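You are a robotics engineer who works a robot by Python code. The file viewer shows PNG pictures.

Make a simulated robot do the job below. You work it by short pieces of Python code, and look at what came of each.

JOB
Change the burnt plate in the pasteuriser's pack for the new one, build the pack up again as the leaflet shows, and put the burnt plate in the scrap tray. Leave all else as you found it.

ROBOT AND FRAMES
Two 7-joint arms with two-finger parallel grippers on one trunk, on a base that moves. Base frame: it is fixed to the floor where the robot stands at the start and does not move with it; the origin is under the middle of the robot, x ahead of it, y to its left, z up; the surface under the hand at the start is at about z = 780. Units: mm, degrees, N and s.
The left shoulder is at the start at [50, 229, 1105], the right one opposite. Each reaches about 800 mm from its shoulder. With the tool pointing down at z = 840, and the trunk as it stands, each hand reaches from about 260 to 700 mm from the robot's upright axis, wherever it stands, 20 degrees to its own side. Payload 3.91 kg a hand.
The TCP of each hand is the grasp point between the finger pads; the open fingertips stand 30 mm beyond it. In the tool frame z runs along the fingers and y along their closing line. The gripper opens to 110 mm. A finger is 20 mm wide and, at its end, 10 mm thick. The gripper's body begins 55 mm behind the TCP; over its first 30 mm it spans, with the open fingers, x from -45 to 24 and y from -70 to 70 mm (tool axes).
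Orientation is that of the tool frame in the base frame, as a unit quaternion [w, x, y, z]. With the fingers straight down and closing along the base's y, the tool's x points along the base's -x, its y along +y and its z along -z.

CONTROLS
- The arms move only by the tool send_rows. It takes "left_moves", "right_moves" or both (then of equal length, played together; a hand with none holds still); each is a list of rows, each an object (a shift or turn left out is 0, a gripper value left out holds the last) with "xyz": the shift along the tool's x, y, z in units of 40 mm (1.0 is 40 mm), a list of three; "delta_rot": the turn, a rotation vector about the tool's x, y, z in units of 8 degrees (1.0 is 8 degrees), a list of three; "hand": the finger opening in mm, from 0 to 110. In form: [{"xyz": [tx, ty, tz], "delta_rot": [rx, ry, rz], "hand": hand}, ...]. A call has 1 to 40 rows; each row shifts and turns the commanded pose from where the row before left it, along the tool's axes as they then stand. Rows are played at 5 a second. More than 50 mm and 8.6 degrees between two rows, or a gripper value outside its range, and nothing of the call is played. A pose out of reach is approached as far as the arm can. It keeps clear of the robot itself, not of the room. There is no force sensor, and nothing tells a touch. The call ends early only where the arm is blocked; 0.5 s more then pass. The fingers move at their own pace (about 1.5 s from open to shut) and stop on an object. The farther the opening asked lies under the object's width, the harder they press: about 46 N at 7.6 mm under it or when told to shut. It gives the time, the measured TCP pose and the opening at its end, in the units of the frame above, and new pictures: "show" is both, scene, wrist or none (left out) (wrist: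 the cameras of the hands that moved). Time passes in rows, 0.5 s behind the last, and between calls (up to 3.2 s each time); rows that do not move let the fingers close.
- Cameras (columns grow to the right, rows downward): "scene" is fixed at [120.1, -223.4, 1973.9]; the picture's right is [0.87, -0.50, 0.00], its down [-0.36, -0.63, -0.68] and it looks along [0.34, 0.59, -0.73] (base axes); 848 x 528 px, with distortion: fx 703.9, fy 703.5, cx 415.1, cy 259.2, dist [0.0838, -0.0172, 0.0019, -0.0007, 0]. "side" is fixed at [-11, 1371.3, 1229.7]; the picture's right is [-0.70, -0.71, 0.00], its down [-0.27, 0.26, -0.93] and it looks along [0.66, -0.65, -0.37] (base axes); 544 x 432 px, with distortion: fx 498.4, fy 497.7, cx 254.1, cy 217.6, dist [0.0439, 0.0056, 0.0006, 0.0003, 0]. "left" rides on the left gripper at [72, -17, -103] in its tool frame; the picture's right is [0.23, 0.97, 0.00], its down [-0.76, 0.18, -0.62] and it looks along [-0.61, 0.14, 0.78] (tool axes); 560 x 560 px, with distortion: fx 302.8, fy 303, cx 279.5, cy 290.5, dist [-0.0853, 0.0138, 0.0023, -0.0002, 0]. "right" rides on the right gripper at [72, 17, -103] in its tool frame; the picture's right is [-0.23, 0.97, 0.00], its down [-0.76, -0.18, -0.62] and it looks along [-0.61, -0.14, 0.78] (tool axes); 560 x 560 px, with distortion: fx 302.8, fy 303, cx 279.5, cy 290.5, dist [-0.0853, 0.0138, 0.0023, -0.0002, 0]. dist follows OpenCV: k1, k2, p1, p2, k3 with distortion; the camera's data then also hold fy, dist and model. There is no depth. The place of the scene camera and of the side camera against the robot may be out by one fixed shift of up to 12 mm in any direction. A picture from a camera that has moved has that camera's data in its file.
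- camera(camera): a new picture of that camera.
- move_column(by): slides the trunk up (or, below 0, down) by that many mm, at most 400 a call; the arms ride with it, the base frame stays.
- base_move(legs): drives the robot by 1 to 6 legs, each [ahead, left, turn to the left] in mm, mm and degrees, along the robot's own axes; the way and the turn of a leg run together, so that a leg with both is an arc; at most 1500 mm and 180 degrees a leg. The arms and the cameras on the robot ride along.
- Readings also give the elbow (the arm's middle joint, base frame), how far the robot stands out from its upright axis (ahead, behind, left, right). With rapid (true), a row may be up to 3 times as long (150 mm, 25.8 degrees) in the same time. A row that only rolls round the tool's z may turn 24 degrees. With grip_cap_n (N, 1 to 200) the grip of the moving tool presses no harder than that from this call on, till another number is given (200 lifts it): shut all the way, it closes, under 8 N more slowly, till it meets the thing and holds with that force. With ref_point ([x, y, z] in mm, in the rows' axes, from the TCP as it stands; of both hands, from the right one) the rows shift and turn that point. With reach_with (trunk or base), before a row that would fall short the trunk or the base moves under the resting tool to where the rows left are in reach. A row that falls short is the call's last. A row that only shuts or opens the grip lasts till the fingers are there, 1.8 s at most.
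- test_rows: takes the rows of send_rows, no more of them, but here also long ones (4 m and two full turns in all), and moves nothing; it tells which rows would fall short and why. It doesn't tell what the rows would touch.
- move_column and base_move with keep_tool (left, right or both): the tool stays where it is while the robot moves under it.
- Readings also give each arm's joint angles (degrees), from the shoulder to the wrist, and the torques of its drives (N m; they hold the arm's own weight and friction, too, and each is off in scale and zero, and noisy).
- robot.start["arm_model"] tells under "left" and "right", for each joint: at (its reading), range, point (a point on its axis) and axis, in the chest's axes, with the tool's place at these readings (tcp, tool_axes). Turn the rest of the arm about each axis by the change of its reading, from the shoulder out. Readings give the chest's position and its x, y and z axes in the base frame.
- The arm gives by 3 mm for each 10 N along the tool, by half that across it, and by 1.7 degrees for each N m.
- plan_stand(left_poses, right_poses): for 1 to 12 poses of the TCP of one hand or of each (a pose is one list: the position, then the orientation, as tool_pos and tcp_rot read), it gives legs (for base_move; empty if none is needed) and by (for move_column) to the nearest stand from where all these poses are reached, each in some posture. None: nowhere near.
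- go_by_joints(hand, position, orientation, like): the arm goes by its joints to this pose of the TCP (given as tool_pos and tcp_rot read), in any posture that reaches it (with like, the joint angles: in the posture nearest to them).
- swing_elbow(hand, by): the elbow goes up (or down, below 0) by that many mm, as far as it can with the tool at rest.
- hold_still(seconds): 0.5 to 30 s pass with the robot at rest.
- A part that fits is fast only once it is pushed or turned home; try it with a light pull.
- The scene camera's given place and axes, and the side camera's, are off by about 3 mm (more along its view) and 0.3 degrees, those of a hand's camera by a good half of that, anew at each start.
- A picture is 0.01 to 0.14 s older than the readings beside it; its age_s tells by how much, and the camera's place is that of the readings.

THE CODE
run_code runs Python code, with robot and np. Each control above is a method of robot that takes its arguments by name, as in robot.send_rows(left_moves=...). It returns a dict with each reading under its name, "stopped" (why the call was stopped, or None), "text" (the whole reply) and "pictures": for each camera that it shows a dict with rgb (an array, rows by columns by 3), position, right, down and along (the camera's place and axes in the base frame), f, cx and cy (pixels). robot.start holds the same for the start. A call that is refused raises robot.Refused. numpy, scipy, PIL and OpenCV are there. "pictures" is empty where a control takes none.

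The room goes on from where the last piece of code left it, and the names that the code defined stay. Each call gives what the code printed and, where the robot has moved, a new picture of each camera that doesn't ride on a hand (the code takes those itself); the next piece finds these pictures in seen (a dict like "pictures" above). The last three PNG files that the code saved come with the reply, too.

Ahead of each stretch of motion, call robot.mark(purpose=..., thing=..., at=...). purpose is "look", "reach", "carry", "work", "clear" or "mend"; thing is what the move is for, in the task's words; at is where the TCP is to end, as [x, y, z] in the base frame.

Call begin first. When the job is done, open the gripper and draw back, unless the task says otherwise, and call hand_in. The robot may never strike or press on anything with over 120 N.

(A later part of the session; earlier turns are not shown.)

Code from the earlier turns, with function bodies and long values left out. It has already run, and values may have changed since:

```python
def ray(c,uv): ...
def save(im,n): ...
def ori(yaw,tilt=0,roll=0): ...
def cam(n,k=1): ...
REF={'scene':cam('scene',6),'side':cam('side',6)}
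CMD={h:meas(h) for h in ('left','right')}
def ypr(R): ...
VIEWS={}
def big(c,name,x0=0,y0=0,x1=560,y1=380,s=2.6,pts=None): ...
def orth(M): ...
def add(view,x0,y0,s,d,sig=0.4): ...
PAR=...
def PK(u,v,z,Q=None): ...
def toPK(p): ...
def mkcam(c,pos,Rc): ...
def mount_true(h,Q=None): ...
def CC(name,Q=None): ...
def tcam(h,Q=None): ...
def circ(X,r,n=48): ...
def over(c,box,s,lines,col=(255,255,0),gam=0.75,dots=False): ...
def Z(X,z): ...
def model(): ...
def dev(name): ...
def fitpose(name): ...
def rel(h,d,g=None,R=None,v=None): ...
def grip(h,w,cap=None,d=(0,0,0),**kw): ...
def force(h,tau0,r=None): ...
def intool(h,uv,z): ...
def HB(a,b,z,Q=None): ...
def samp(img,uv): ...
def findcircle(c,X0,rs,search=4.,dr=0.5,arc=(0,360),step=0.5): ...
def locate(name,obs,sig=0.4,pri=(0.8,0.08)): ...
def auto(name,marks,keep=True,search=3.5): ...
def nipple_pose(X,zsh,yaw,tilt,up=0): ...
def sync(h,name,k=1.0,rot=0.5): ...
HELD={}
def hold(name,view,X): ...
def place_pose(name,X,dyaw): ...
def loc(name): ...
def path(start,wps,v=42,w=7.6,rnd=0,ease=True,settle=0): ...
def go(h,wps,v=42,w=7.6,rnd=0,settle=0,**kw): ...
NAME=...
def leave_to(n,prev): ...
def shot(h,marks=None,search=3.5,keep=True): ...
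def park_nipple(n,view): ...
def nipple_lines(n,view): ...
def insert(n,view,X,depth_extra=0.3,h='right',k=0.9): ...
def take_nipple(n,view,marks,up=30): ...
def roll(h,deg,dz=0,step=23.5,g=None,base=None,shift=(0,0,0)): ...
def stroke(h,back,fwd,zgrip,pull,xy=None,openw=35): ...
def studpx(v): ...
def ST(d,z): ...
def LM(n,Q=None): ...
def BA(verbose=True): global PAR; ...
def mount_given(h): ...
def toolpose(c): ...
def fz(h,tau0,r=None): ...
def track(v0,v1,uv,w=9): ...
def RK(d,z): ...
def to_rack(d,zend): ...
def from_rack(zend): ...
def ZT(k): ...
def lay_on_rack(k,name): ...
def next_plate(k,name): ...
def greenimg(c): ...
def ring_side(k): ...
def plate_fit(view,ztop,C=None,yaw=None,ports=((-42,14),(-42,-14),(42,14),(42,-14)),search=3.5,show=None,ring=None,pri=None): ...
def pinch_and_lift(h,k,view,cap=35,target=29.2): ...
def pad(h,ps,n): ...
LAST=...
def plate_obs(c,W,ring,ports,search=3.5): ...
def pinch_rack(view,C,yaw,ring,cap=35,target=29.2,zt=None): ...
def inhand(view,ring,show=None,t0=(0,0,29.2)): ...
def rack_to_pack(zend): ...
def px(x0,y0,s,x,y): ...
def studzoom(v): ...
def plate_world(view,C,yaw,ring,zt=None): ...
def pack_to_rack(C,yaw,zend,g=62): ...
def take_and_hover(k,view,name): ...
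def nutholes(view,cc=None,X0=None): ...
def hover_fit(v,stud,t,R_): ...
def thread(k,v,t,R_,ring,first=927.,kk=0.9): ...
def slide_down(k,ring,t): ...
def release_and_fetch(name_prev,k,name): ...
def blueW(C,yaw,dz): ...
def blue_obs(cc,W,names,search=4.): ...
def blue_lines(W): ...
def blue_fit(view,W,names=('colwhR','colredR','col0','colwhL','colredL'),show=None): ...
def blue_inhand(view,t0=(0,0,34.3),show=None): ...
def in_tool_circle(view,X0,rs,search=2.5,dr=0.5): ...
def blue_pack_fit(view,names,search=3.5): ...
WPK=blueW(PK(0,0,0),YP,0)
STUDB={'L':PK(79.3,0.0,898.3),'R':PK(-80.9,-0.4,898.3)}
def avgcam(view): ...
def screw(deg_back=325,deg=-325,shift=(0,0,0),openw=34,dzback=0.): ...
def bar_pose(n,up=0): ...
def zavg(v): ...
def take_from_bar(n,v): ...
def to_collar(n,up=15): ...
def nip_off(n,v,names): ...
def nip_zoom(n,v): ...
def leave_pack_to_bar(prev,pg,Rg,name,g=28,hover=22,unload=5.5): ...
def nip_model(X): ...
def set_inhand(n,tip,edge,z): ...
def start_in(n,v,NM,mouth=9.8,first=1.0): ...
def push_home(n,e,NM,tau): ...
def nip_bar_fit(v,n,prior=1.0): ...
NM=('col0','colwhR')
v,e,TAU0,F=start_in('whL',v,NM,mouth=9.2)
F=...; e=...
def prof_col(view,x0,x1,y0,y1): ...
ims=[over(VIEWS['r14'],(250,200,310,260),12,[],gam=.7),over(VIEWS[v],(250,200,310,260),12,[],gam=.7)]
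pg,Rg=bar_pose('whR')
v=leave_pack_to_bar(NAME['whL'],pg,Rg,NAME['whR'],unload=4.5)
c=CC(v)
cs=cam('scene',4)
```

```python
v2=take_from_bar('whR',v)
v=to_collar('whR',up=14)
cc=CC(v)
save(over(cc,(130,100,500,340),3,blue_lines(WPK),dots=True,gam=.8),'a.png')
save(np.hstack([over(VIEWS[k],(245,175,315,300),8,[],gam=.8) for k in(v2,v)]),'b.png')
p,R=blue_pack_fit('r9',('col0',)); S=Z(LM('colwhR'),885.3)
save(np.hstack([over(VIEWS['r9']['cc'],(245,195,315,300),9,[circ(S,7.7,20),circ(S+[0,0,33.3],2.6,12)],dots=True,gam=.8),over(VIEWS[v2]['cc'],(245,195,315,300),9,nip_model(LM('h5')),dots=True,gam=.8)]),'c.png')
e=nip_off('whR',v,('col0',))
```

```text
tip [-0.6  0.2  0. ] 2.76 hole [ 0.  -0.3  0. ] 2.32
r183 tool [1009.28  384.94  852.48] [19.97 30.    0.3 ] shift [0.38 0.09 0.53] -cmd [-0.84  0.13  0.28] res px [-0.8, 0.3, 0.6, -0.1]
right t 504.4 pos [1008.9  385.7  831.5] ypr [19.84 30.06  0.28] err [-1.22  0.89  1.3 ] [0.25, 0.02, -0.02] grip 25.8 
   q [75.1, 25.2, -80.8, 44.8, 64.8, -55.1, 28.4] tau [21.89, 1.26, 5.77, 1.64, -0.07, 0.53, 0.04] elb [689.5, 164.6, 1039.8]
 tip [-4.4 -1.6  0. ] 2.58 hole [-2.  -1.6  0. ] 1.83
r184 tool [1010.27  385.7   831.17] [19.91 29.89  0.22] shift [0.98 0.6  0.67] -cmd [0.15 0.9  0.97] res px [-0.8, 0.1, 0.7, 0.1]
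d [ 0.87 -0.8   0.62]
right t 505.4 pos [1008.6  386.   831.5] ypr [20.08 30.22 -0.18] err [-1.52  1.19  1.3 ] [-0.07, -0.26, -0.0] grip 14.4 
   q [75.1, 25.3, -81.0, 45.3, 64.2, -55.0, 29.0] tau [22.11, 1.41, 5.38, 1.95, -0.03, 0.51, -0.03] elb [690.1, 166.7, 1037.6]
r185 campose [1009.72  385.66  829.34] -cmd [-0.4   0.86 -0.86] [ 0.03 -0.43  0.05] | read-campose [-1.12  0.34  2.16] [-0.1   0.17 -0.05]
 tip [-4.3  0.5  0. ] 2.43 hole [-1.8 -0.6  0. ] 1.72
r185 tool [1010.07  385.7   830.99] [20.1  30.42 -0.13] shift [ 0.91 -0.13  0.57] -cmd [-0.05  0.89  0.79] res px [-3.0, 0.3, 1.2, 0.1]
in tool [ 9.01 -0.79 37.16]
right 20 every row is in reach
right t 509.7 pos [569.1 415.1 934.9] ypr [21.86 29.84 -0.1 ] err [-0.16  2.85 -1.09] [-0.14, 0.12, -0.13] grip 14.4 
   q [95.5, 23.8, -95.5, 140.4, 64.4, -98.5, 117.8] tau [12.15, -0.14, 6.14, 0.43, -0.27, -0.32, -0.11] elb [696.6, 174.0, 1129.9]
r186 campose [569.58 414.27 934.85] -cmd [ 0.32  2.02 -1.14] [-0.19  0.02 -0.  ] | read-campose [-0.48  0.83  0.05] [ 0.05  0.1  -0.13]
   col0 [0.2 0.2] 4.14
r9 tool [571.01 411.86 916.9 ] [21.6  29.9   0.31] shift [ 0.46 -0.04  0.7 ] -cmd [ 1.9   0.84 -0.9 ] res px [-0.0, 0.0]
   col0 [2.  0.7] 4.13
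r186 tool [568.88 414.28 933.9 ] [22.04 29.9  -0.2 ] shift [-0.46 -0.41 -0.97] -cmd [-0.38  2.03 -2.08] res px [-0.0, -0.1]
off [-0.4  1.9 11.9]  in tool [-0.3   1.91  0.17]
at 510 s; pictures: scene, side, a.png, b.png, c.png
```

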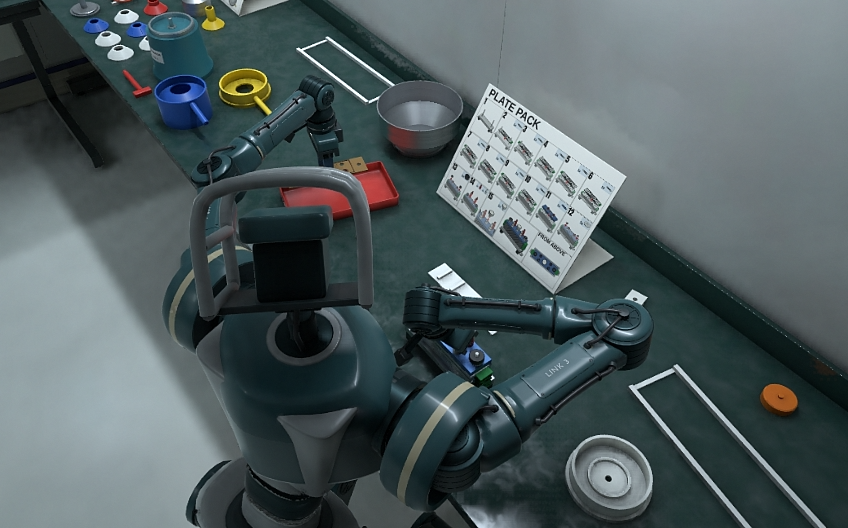

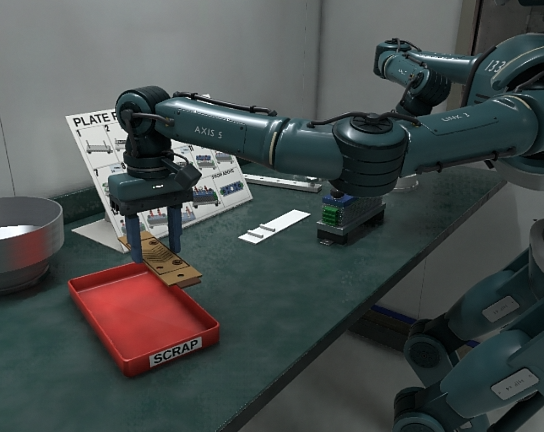

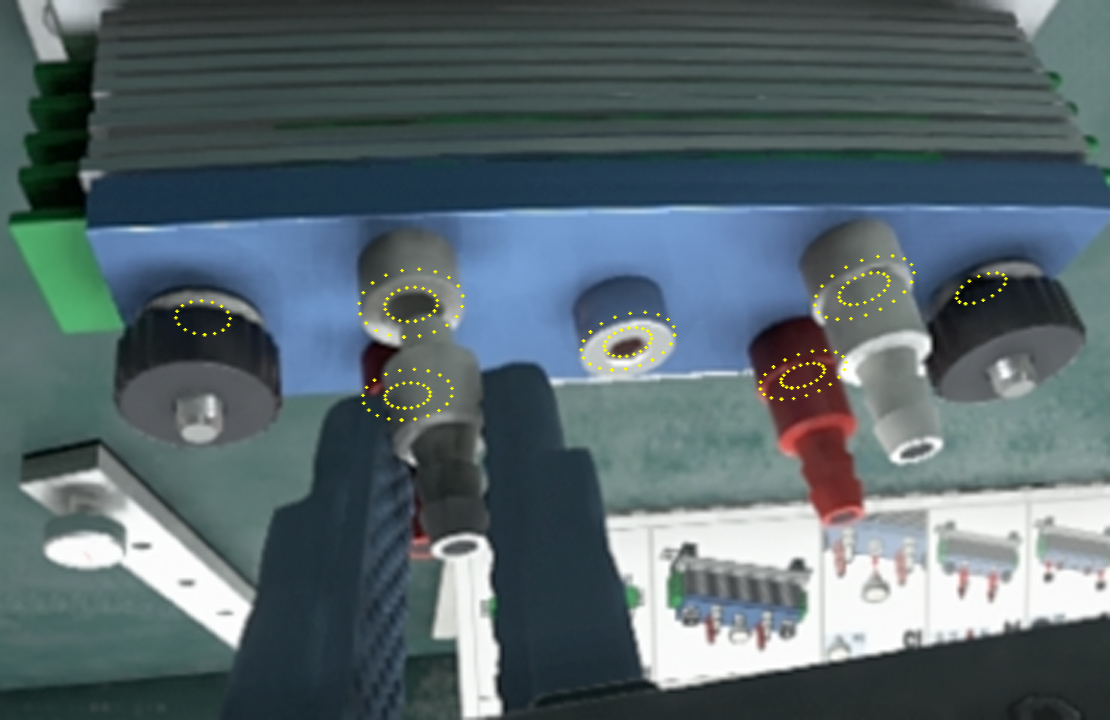

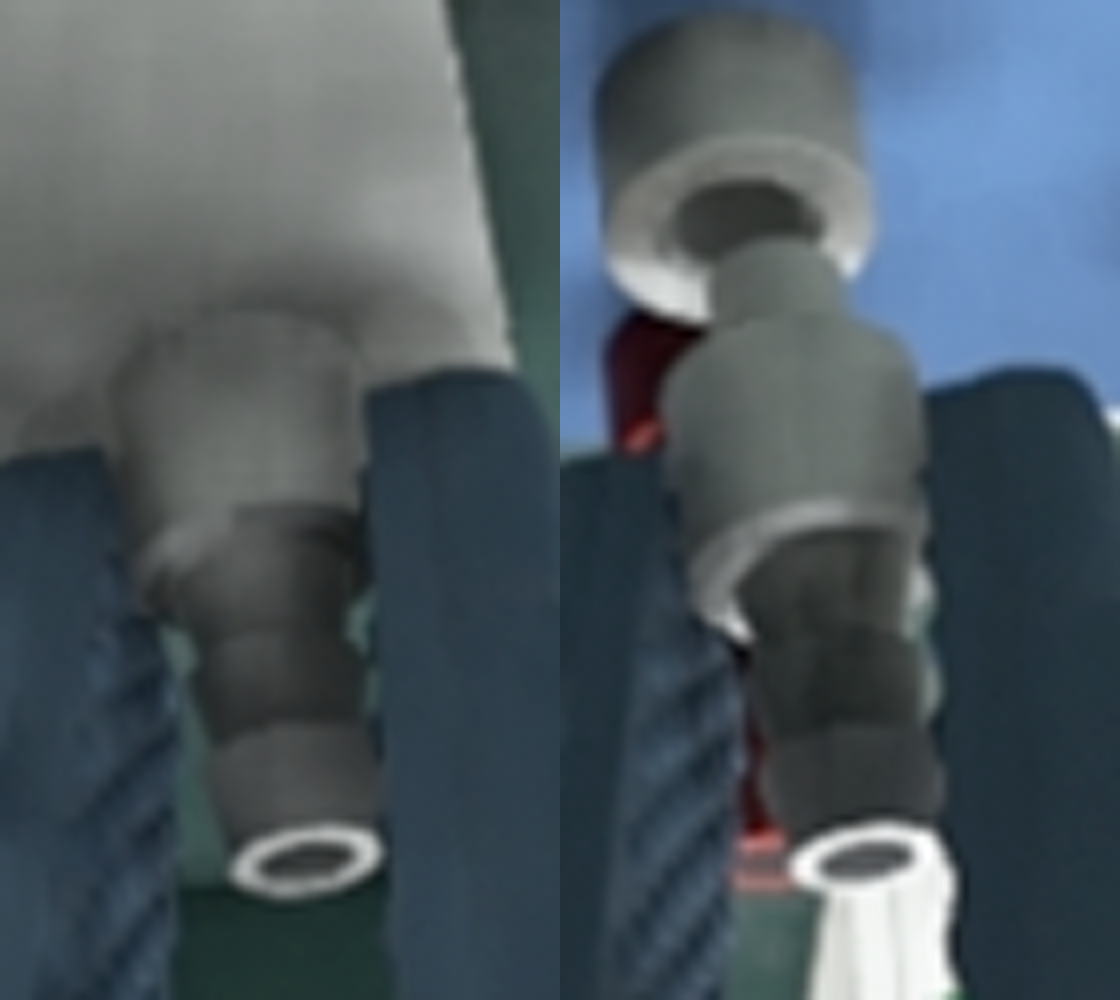

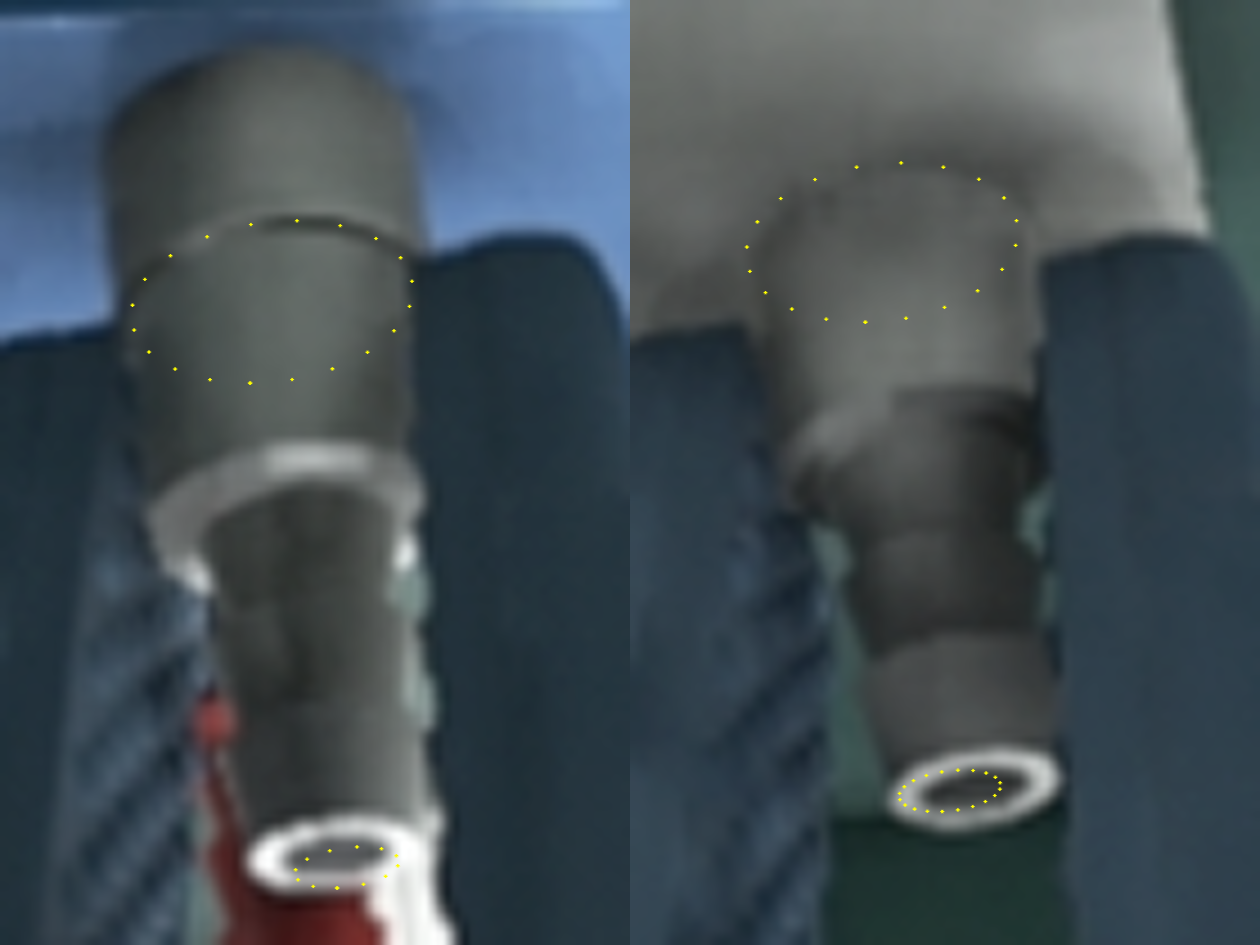

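```python
cc=CC(v)
save(np.vstack([np.hstack([over(cc,b,9,[],gam=.8) for b in((140,160,220,255),(400,150,480,270))][i:i+1]) for i in range(1)]),'a.png')
save(over(cc,(390,150,505,285),8,[],gam=.8),'b.png')
c2=VIEWS[v2]['cc']; save(over(c2,(170,40,340,240),5,[circ(LM('h4'),5.1,16)],dots=True,gam=.9),'c.png')
for k in('r183','r184','r185'): print(k,VIEWS[k]['tcp'][0],toolpose(VIEWS[k])[0],ypr(VIEWS[k]['tcp'][1]),ypr(toolpose(VIEWS[k])[1]))
print(PAR['he'],PAR['hw'],PAR['hp'],PAR['hz'])
```

```text
r183 [1008.4  384.8  851.7] [1009.41  384.9   852.19] [19.81 30.08  0.41] [19.97 30.    0.29]
r184 [1008.9  385.7  831.5] [1009.69  384.51  829.51] [19.84 30.06  0.28] [19.92 29.89  0.21]
r185 [1008.6  386.   831.5] [1009.72  385.66  829.34] [20.08 30.22 -0.18] [20.12 30.42 -0.14]
[22.26] [18.14] [52.21] [794.39]
at 510 s; pictures: a.png, b.png, c.png
```

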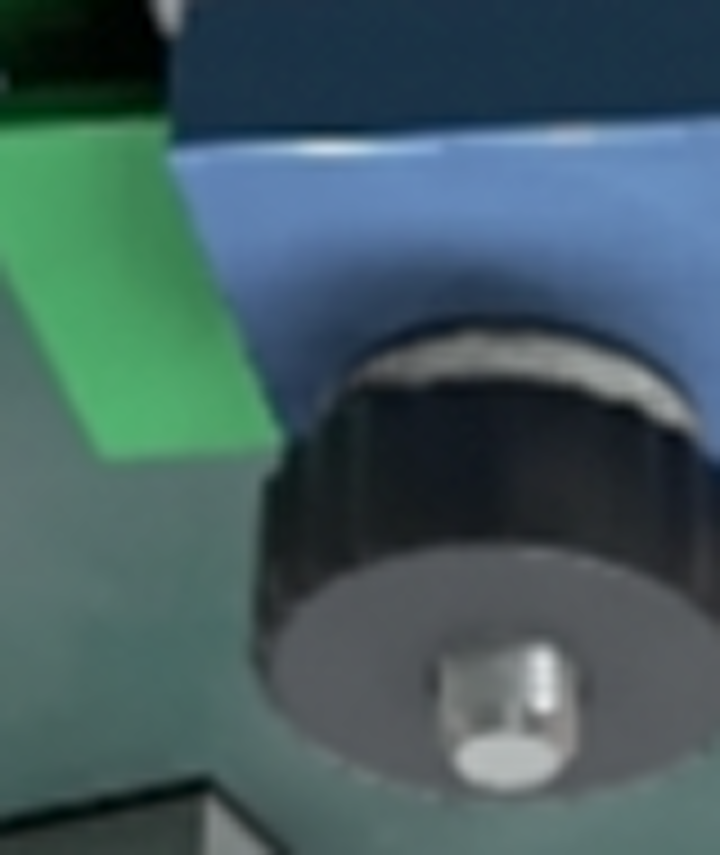

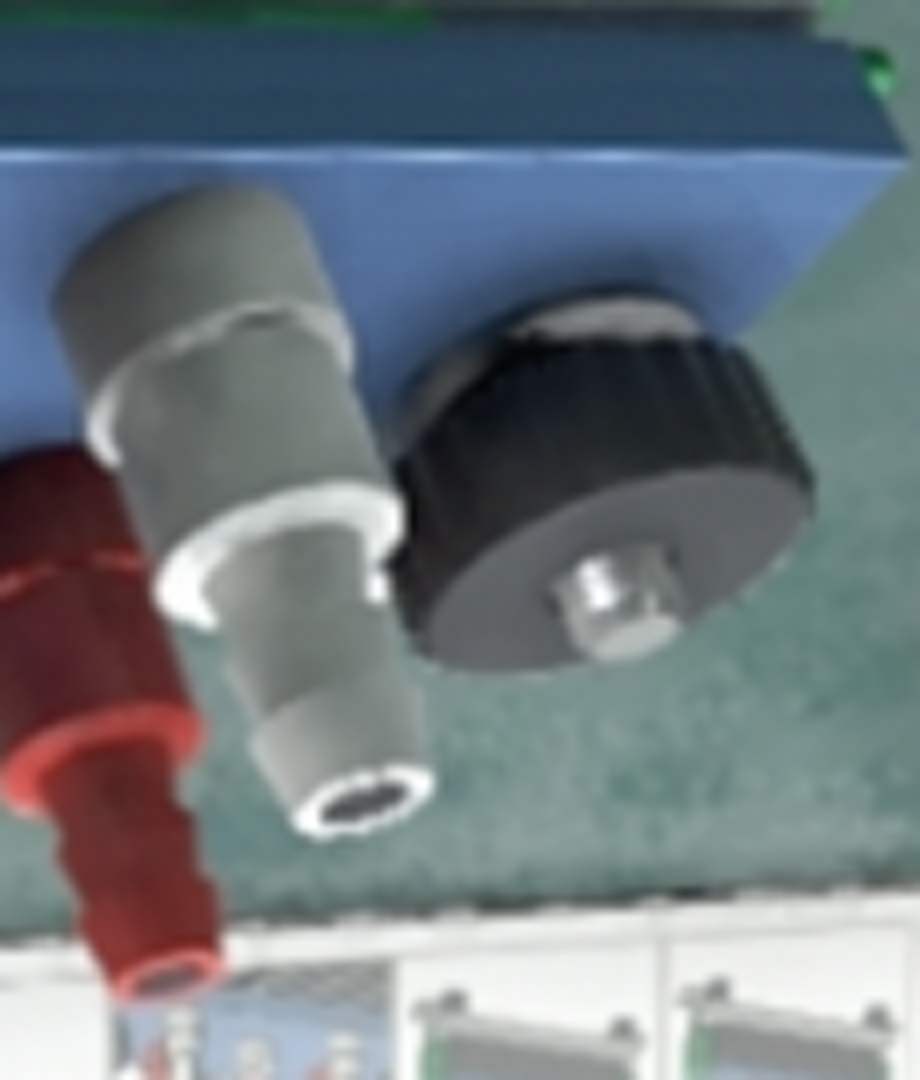

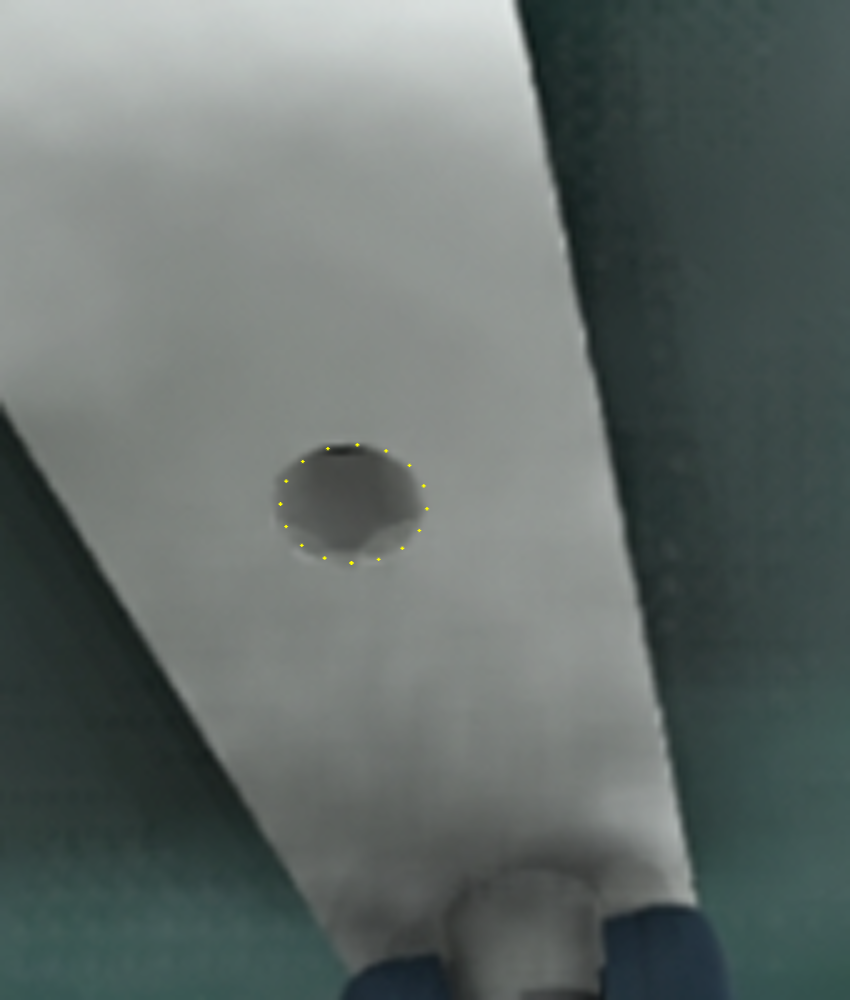

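```python
BLM={'cR':PK(-94.92,-25.85,874.6),'cL':PK(94.92,-25.85,874.6),'sR':STUDB['R'],'sL':STUDB['L'],'tW':Z(LM('colwhL'),918.3),'tR':Z(LM('colredL'),918.3)}
PX0={'cR':px(140,160,9,170,152),'sR':px(140,160,9,507,762),'cL':px(390,150,8,905,158),'sL':px(390,150,8,635,637),'tW':px(390,150,8,364,800),'tR':px(390,150,8,168,975)}
V0=v
def wide_fit(view,withcol=False):
    cc=CC(view); obs=[]
    for k in BLM:
        uv=PX0[k] if view==V0 else track(V0,view,PX0[k],w=6)
        obs.append((BLM[k],uv))
    obs+=[o[1:] for o in blue_obs(cc,WPK,('col0',)+(('colwhR',) if withcol else ()),4)]
    return locate(view,obs,sig=0.4,pri=(1.0,0.1))
p,R=wide_fit(v,True)
# seat in the hand
Rb=ori(20.1,30.3); tcm=tcam('right'); up=Rb.T@[0,0,1.]
def seat(zrel,tip,edge,Rb=Rb):
    o,d=ray(tcm,tip); T=o+d*((-zrel+33.0)-o@up)/(d@up)-33.0*up
    o,d=ray(tcm,edge); E=o+d*((-zrel)-o@up)/(d@up); w=(o-E)-((o-E)@up)*up; w/=np.linalg.norm(w)
    return T,E-7.7*w
for zr in(35.5,36.3,37.1): print(zr,*seat(zr,px(245,175,8,307,858),px(245,175,8,240,311)))
p9,R9=VIEWS['r9']['fit']; print('r9',R9.T@(Z(LM('colwhR'),885.3)-p9),*seat(p9[2]-885.3,px(245,195,9,340,857),px(245,195,9,300,224),None))
print('zfit',p[2],LAST['right_tool_pos'],toolpose(VIEWS[v])[0])
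```

```text
col0 [2.  0.7] 4.13   colwhR [1.4 0.5] 2.88
r186 tool [568.17 413.89 934.49] [22.12 29.89 -0.22] shift [-1.17 -0.79 -0.39] -cmd [-1.09  1.64 -1.5 ] res px [-0.2, 0.3, 0.7, -0.4, 0.4, -1.2, -1.1, 0.0, 0.1, -0.5, 0.1, 1.3, -0.1, -0.0, -0.2, 0.6]
35.5 [10.1   0.77 35.21] [ 8.77  0.82 35.99]
36.3 [ 8.91  0.52 36.84] [ 8.23  0.67 37.23]
37.1 [ 7.72  0.27 38.46] [ 7.69  0.53 38.47]
r9 [ 7.69  0.1  32.03] [ 8.44  0.09 31.67] [ 6.96  2.11 32.53]
zfit 934.4859544603896 [569.1, 415.1, 934.9] [569.58 414.27 934.85]
at 510 s; pictures: none, as the robot has not moved
```

```python
HELD['whR']['t']=np.array([8.4,0.25,37.1])
def nip_off2(v,withcol=False):
    p,R=wide_fit(v,withcol); e=p+R@HELD['whR']['t']-Z(LM('colwhR'),885.3); print('off',e); return e
e=nip_off2(v,True)
go('right',[rel('right',(-0.85*e[0],-0.85*e[1],9.6-e[2]))],v=2.5)
v=shot('right'); dev(v); e=nip_off2(v)
def zoom30(v):
    cc=VIEWS[v]['cc']; X=Z(LM('colwhR'),885.3); p,R=VIEWS[v]['fit']; S=p+R@HELD['whR']['t']; box=(240,175,310,255)
    return np.hstack([over(cc,box,10,[],gam=.8),over(cc,box,10,[circ(X,9,24),circ(X,4.55,16),circ(S,7.7,20),circ(S-[0,0,8],4.2,12)],dots=True,gam=.8)])
save(zoom30(v),'a.png')
```

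```text
col0 [2.  0.7] 4.13   colwhR [1.4 0.5] 2.88
r186 tool [568.17 413.89 934.49] [22.12 29.89 -0.22] shift [-1.17 -0.79 -0.39] -cmd [-1.09  1.64 -1.5 ] res px [-0.2, 0.3, 0.7, -0.4, 0.4, -1.2, -1.1, 0.0, 0.1, -0.5, 0.1, 1.3, -0.1, -0.0, -0.2, 0.6]
off [-1.04  2.68 12.83]
right t 510.7 pos [569.2 411.  930.7] ypr [21.9  29.93 -0.25] err [-0.95  1.02 -2.05] [-0.23, -0.01, -0.17] grip 14.4 
   q [94.3, 24.1, -97.7, 140.9, 61.7, -98.0, 118.4] tau [13.14, 0.71, 5.81, 0.48, -0.1, -0.48, -0.13] elb [695.1, 169.2, 1131.3]
r187 campose [569.33 410.78 931.77] -cmd [-0.82  0.81 -0.98] [-0.21 -0.1  -0.09] | read-campose [-0.13  0.22 -1.07] [-0.02  0.09 -0.08]
   col0 [3.3 1.5] 3.51
r187 tool [568.11 410.42 930.52] [22.07 29.98 -0.28] shift [-1.15 -0.47 -0.72] -cmd [-2.04  0.45 -2.23] res px [-0.3, 1.0, 1.0, -0.4, 0.4, -1.0, -1.3, 0.1, 0.0, -0.4, 0.0, 1.6, -0.1, -0.2]
off [-1.03 -0.82  8.89]
at 511 s; pictures: scene, side, a.png
```

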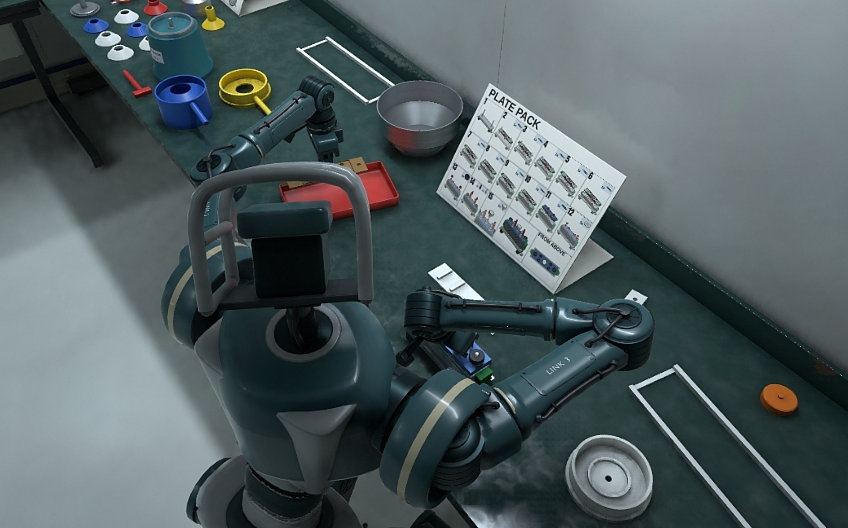

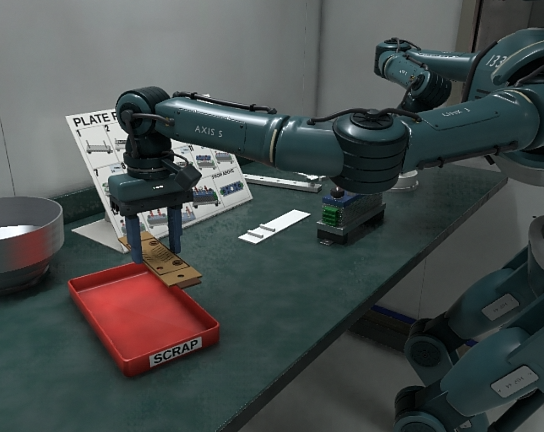

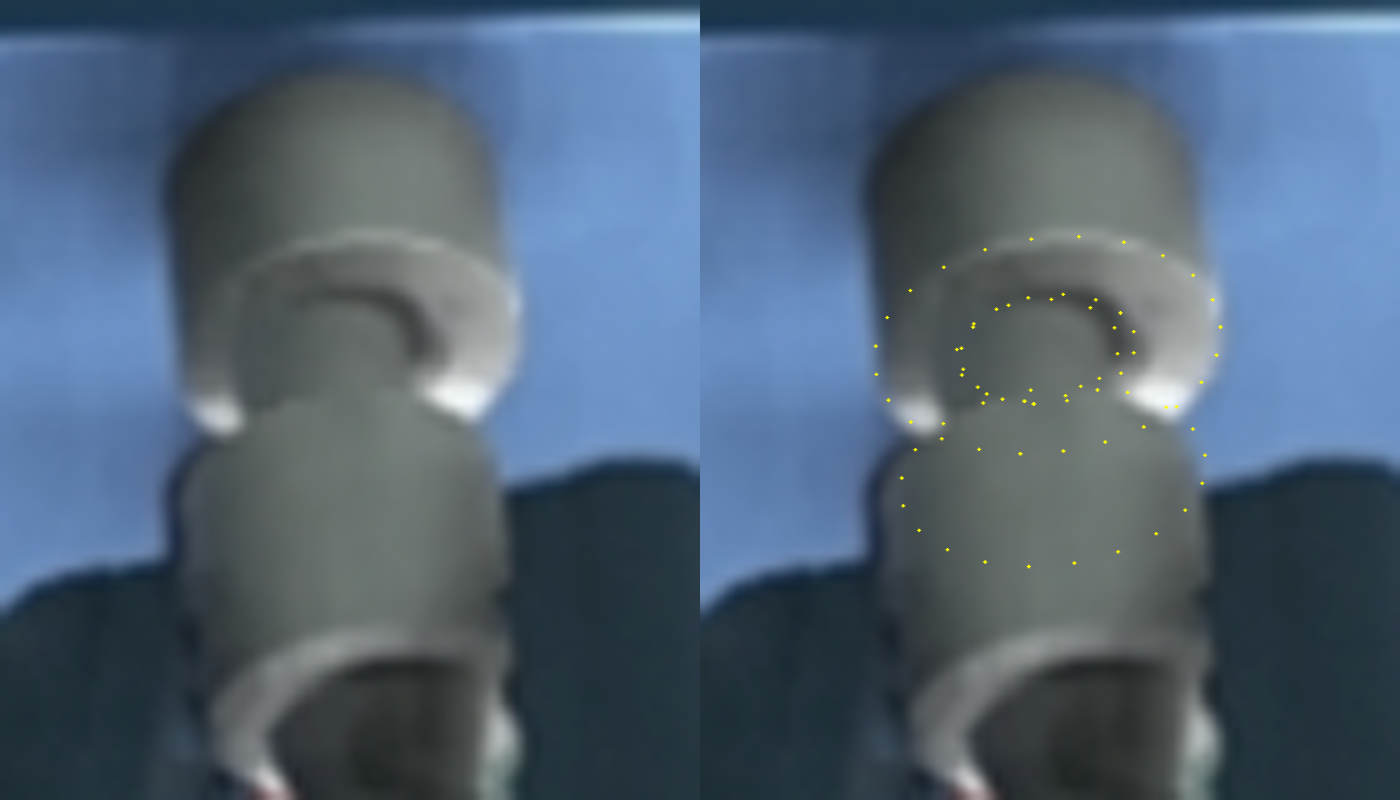

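```python
HELD['whR']['t']=np.array([8.4,-0.45,37.1])
e=nip_off2(v)
go('right',[rel('right',(-0.95*e[0],-0.95*e[1],0))],v=2)
v=shot('right'); dev(v); e=nip_off2(v); save(zoom30(v),'a.png')
```

```text
col0 [3.3 1.5] 3.51
r187 tool [568.11 410.42 930.52] [22.07 29.98 -0.28] shift [-1.15 -0.47 -0.72] -cmd [-2.04  0.45 -2.23] res px [-0.3, 1.0, 1.0, -0.4, 0.4, -1.0, -1.3, 0.1, 0.0, -0.4, 0.0, 1.6, -0.1, -0.2]
off [-0.77 -1.47  8.89]
right t 511.1 pos [569.9 413.  931.2] ypr [21.9  29.93 -0.25] err [-0.98  1.63 -1.55] [-0.23, -0.01, -0.17] grip 14.4 
   q [94.3, 24.0, -97.6, 140.5, 61.8, -97.9, 118.1] tau [12.74, 0.56, 5.64, 0.33, -0.18, -0.28, -0.14] elb [696.5, 174.3, 1130.7]
r188 campose [569.   415.14 931.73] -cmd [-1.88  3.77 -1.02] [-0.29 -0.1  -0.02] | read-campose [ 0.9  -2.14 -0.53] [ 0.07  0.09 -0.15]
   col0 [1.  3.4] 4.08
r188 tool [569.32 412.41 930.76] [22.1  29.97 -0.33] shift [-0.13 -1.66 -0.71] -cmd [-1.56  1.04 -1.99] res px [-0.2, 0.5, 0.7, -0.4, 0.2, -1.0, -1.1, 0.2, 0.1, -0.4, -0.1, 1.1, 0.0, 0.0]
off [0.44 0.49 9.13]
at 511 s; pictures: scene, side, a.png
```

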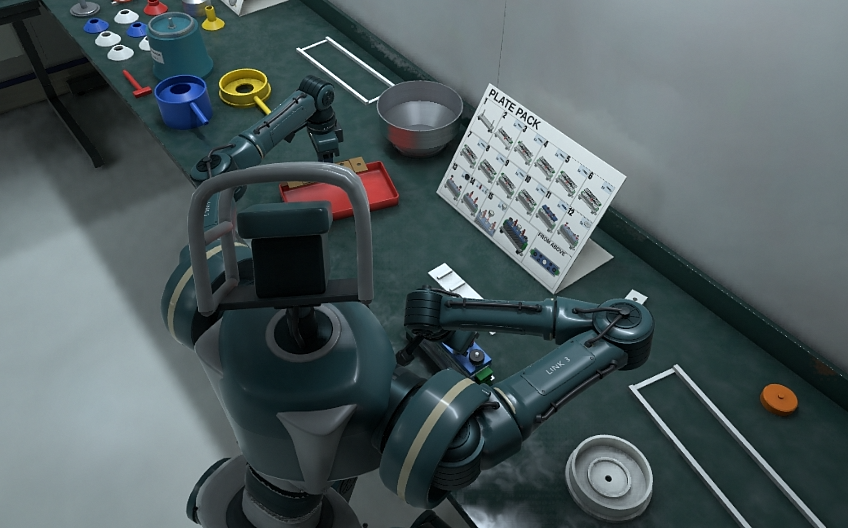

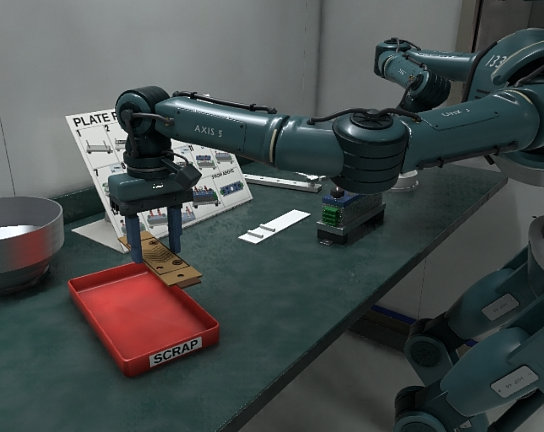

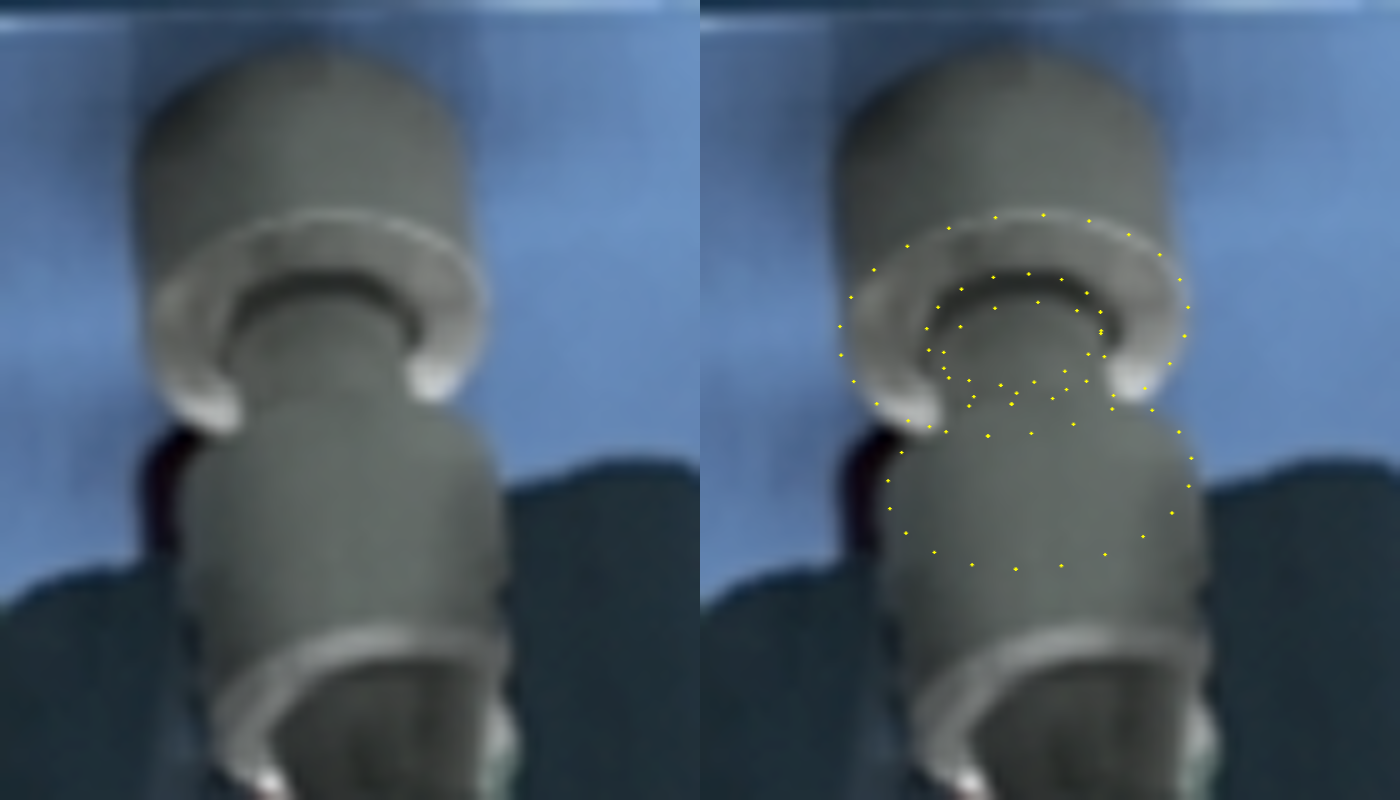

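```python
TAU0=np.array(LAST['right_joint torques'])
robot.mark(purpose='work',thing=NAME['whR'],at=list(CMD['right'][0]-[0,0,e[2]]))
go('right',[rel('right',(-0.3,-0.2,2.2-e[2]),v=2.2)])
F=force('right',TAU0); print(F)
v=shot('right'); dev(v); e=nip_off2(v); save(zoom30(v),'a.png')
save(np.hstack([over(VIEWS[k],(245,175,315,300),8,[],gam=.8) for k in(V0,v)]),'b.png')
```

```text
right t 512.3 pos [569.2 413.1 928.8] ypr [21.87 30.32 -0.08] err [-1.38  1.93  2.97] [0.06, -0.32, -0.1] grip 14.4 
   q [93.8, 24.0, -98.3, 140.8, 60.5, -97.8, 118.5] tau [9.46, -0.15, 3.58, 1.93, 0.37, -0.26, -0.02] elb [695.6, 172.4, 1129.1]
[-4.01 -2.32 -7.13]
r189 campose [569.34 412.25 928.66] -cmd [-1.24  1.08  2.83] [ 0.06 -0.33 -0.08] | read-campose [-0.14  0.85  0.14] [-0.    0.01 -0.02]
   col0 [2.2 1.3] 4.14
r189 tool [569.34 411.85 927.16] [22.02 30.31 -0.08] shift [ 0.07 -0.83 -1.57] -cmd [-1.24  0.68  1.33] res px [-0.4, 1.1, 1.7, -0.3, 0.4, -1.0, -0.6, 0.2, -35.3, -14.7, 0.3, 1.8, 0.4, 0.1]
off [0.61 0.14 5.59]
at 512 s; pictures: scene, side, a.png, b.png
```

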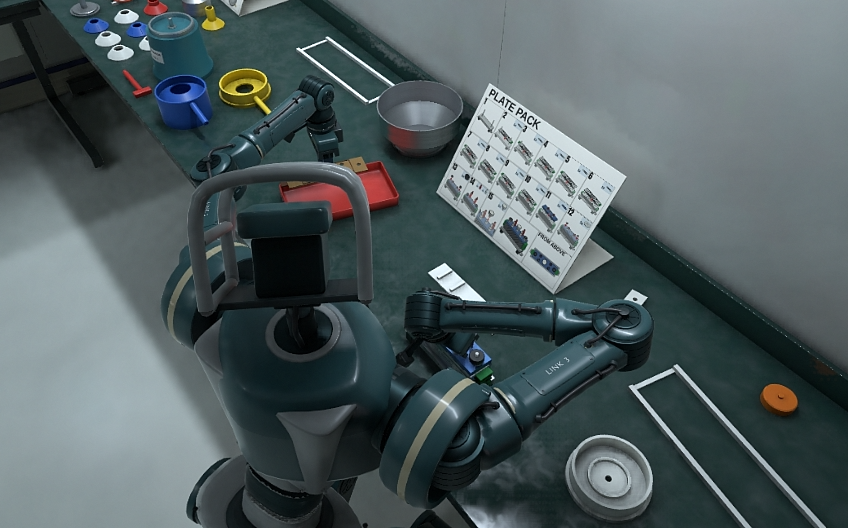

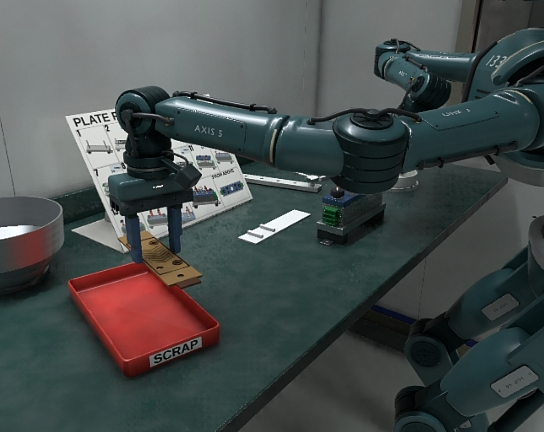

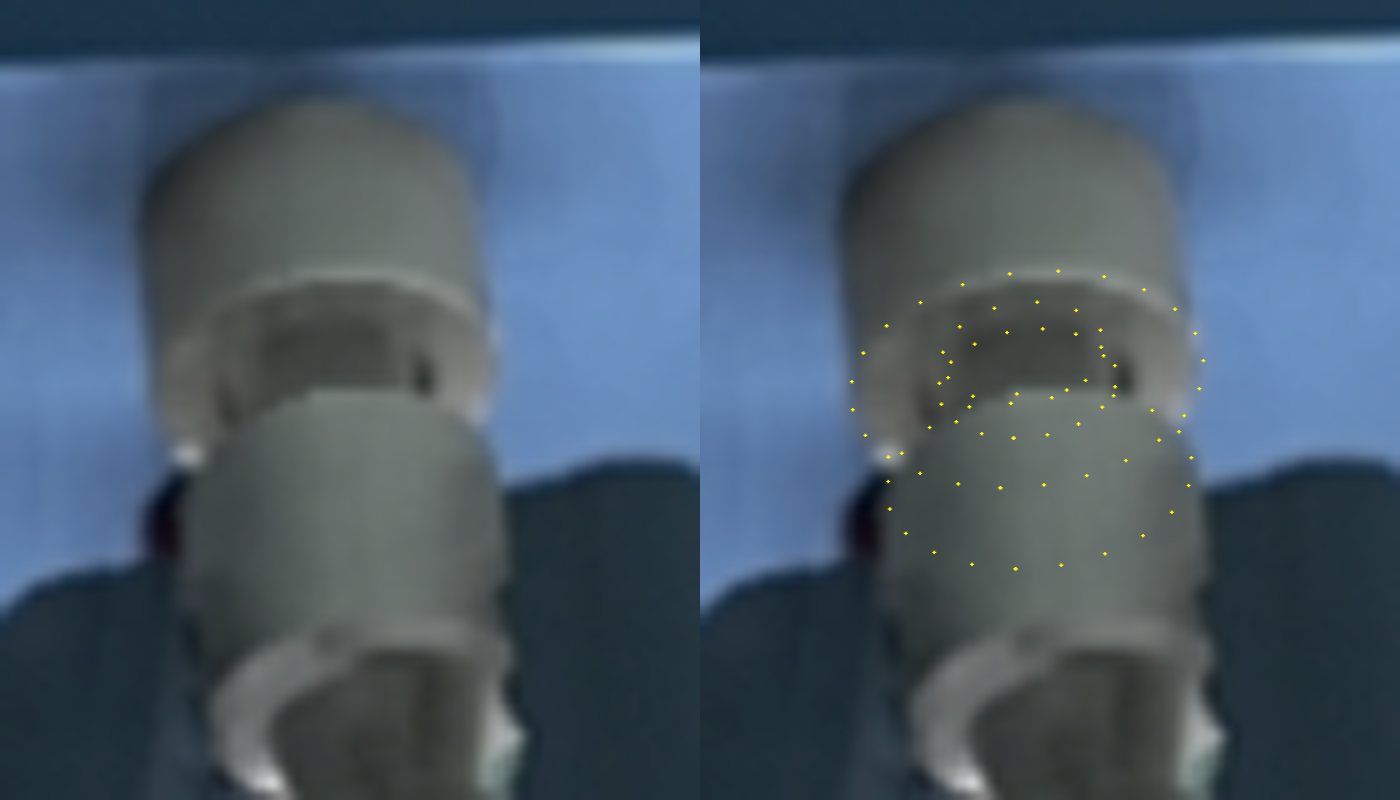

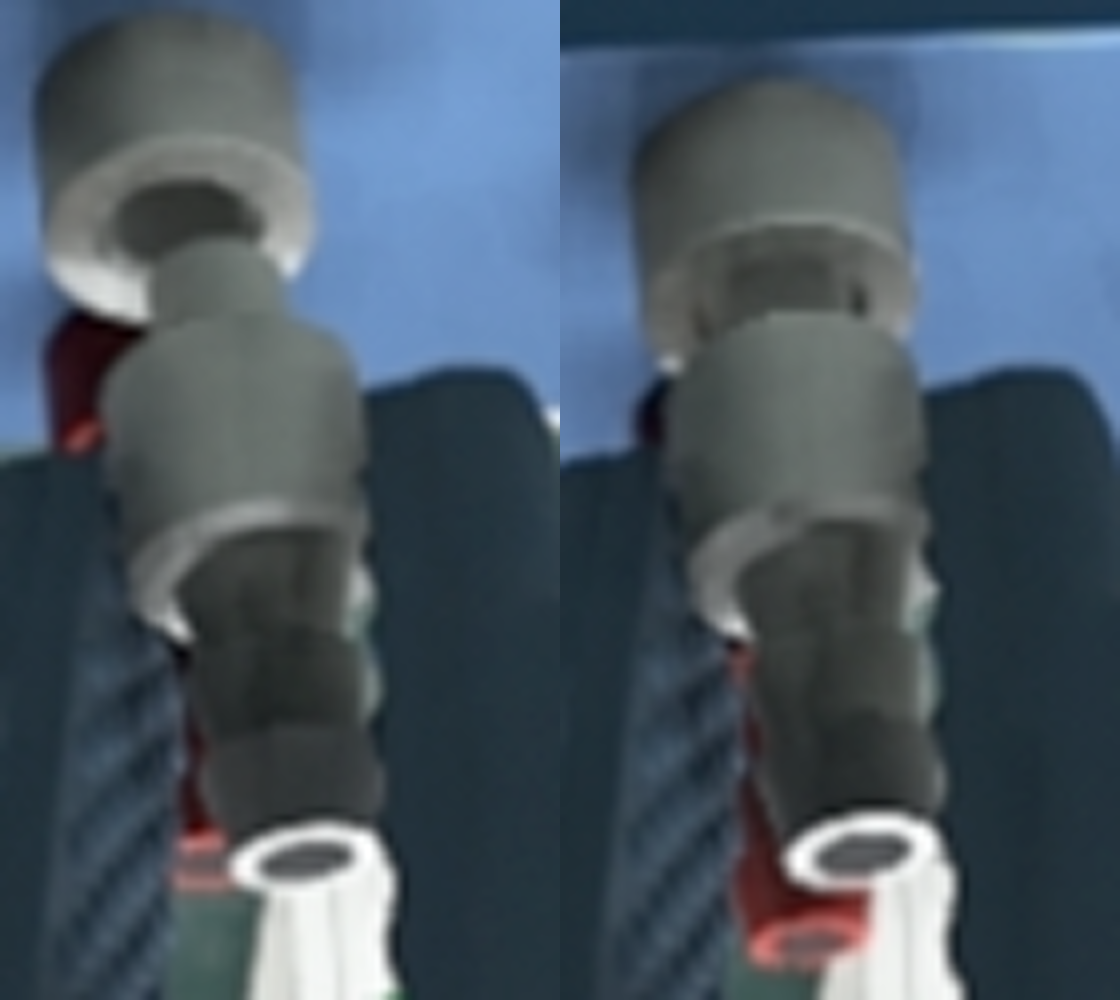

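```python
go('right',[rel('right',(0.4,0.2,-7.4),v=3)])
F=force('right',TAU0); print(F)
v=shot('right'); dev(v)
save(np.hstack([over(VIEWS[k],(245,185,315,300),9,[],gam=.8) for k in('r9',v)]),'b.png')
save(np.hstack([over(VIEWS[k],(390,170,490,310),7,[],gam=.8) for k in('r9',v)]),'c.png')
for k in('r9',v): print(k,prof_col(k,275,282,194,228).round(0).astype(int).tolist())
```

```text
right t 513.3 pos [570.2 412.7 920.9] ypr [21.79 30.42 -0.19] err [-0.78  1.33  2.47] [0.0, -0.45, -0.25] grip 14.4 
   q [93.0, 23.6, -99.3, 140.5, 59.0, -98.0, 118.9] tau [7.45, -1.18, 2.72, 0.93, 0.47, 1.34, 0.02] elb [700.9, 177.5, 1125.0]
[ -4.24   4.32 -16.11]
r190 campose [569.52 412.56 920.52] -cmd [-1.45  1.19  2.09] [-0.01 -0.59 -0.19] | read-campose [0.68 0.14 0.38] [ 0.01  0.14 -0.05]
r9 [43, 57, 62, 58, 54, 51, 56, 59, 63, 66, 70, 74, 77, 79, 82, 83, 85, 84, 85, 85, 87, 88, 86, 89, 87, 49, 56, 80, 83, 82, 81, 81, 81, 81]
r190 [55, 59, 67, 71, 72, 75, 81, 86, 89, 91, 92, 93, 93, 94, 95, 97, 97, 102, 117, 89, 83, 99, 101, 100, 100, 100, 100, 99, 99, 99, 97, 97, 96, 95]
at 513 s; pictures: scene, side, b.png, c.png
```

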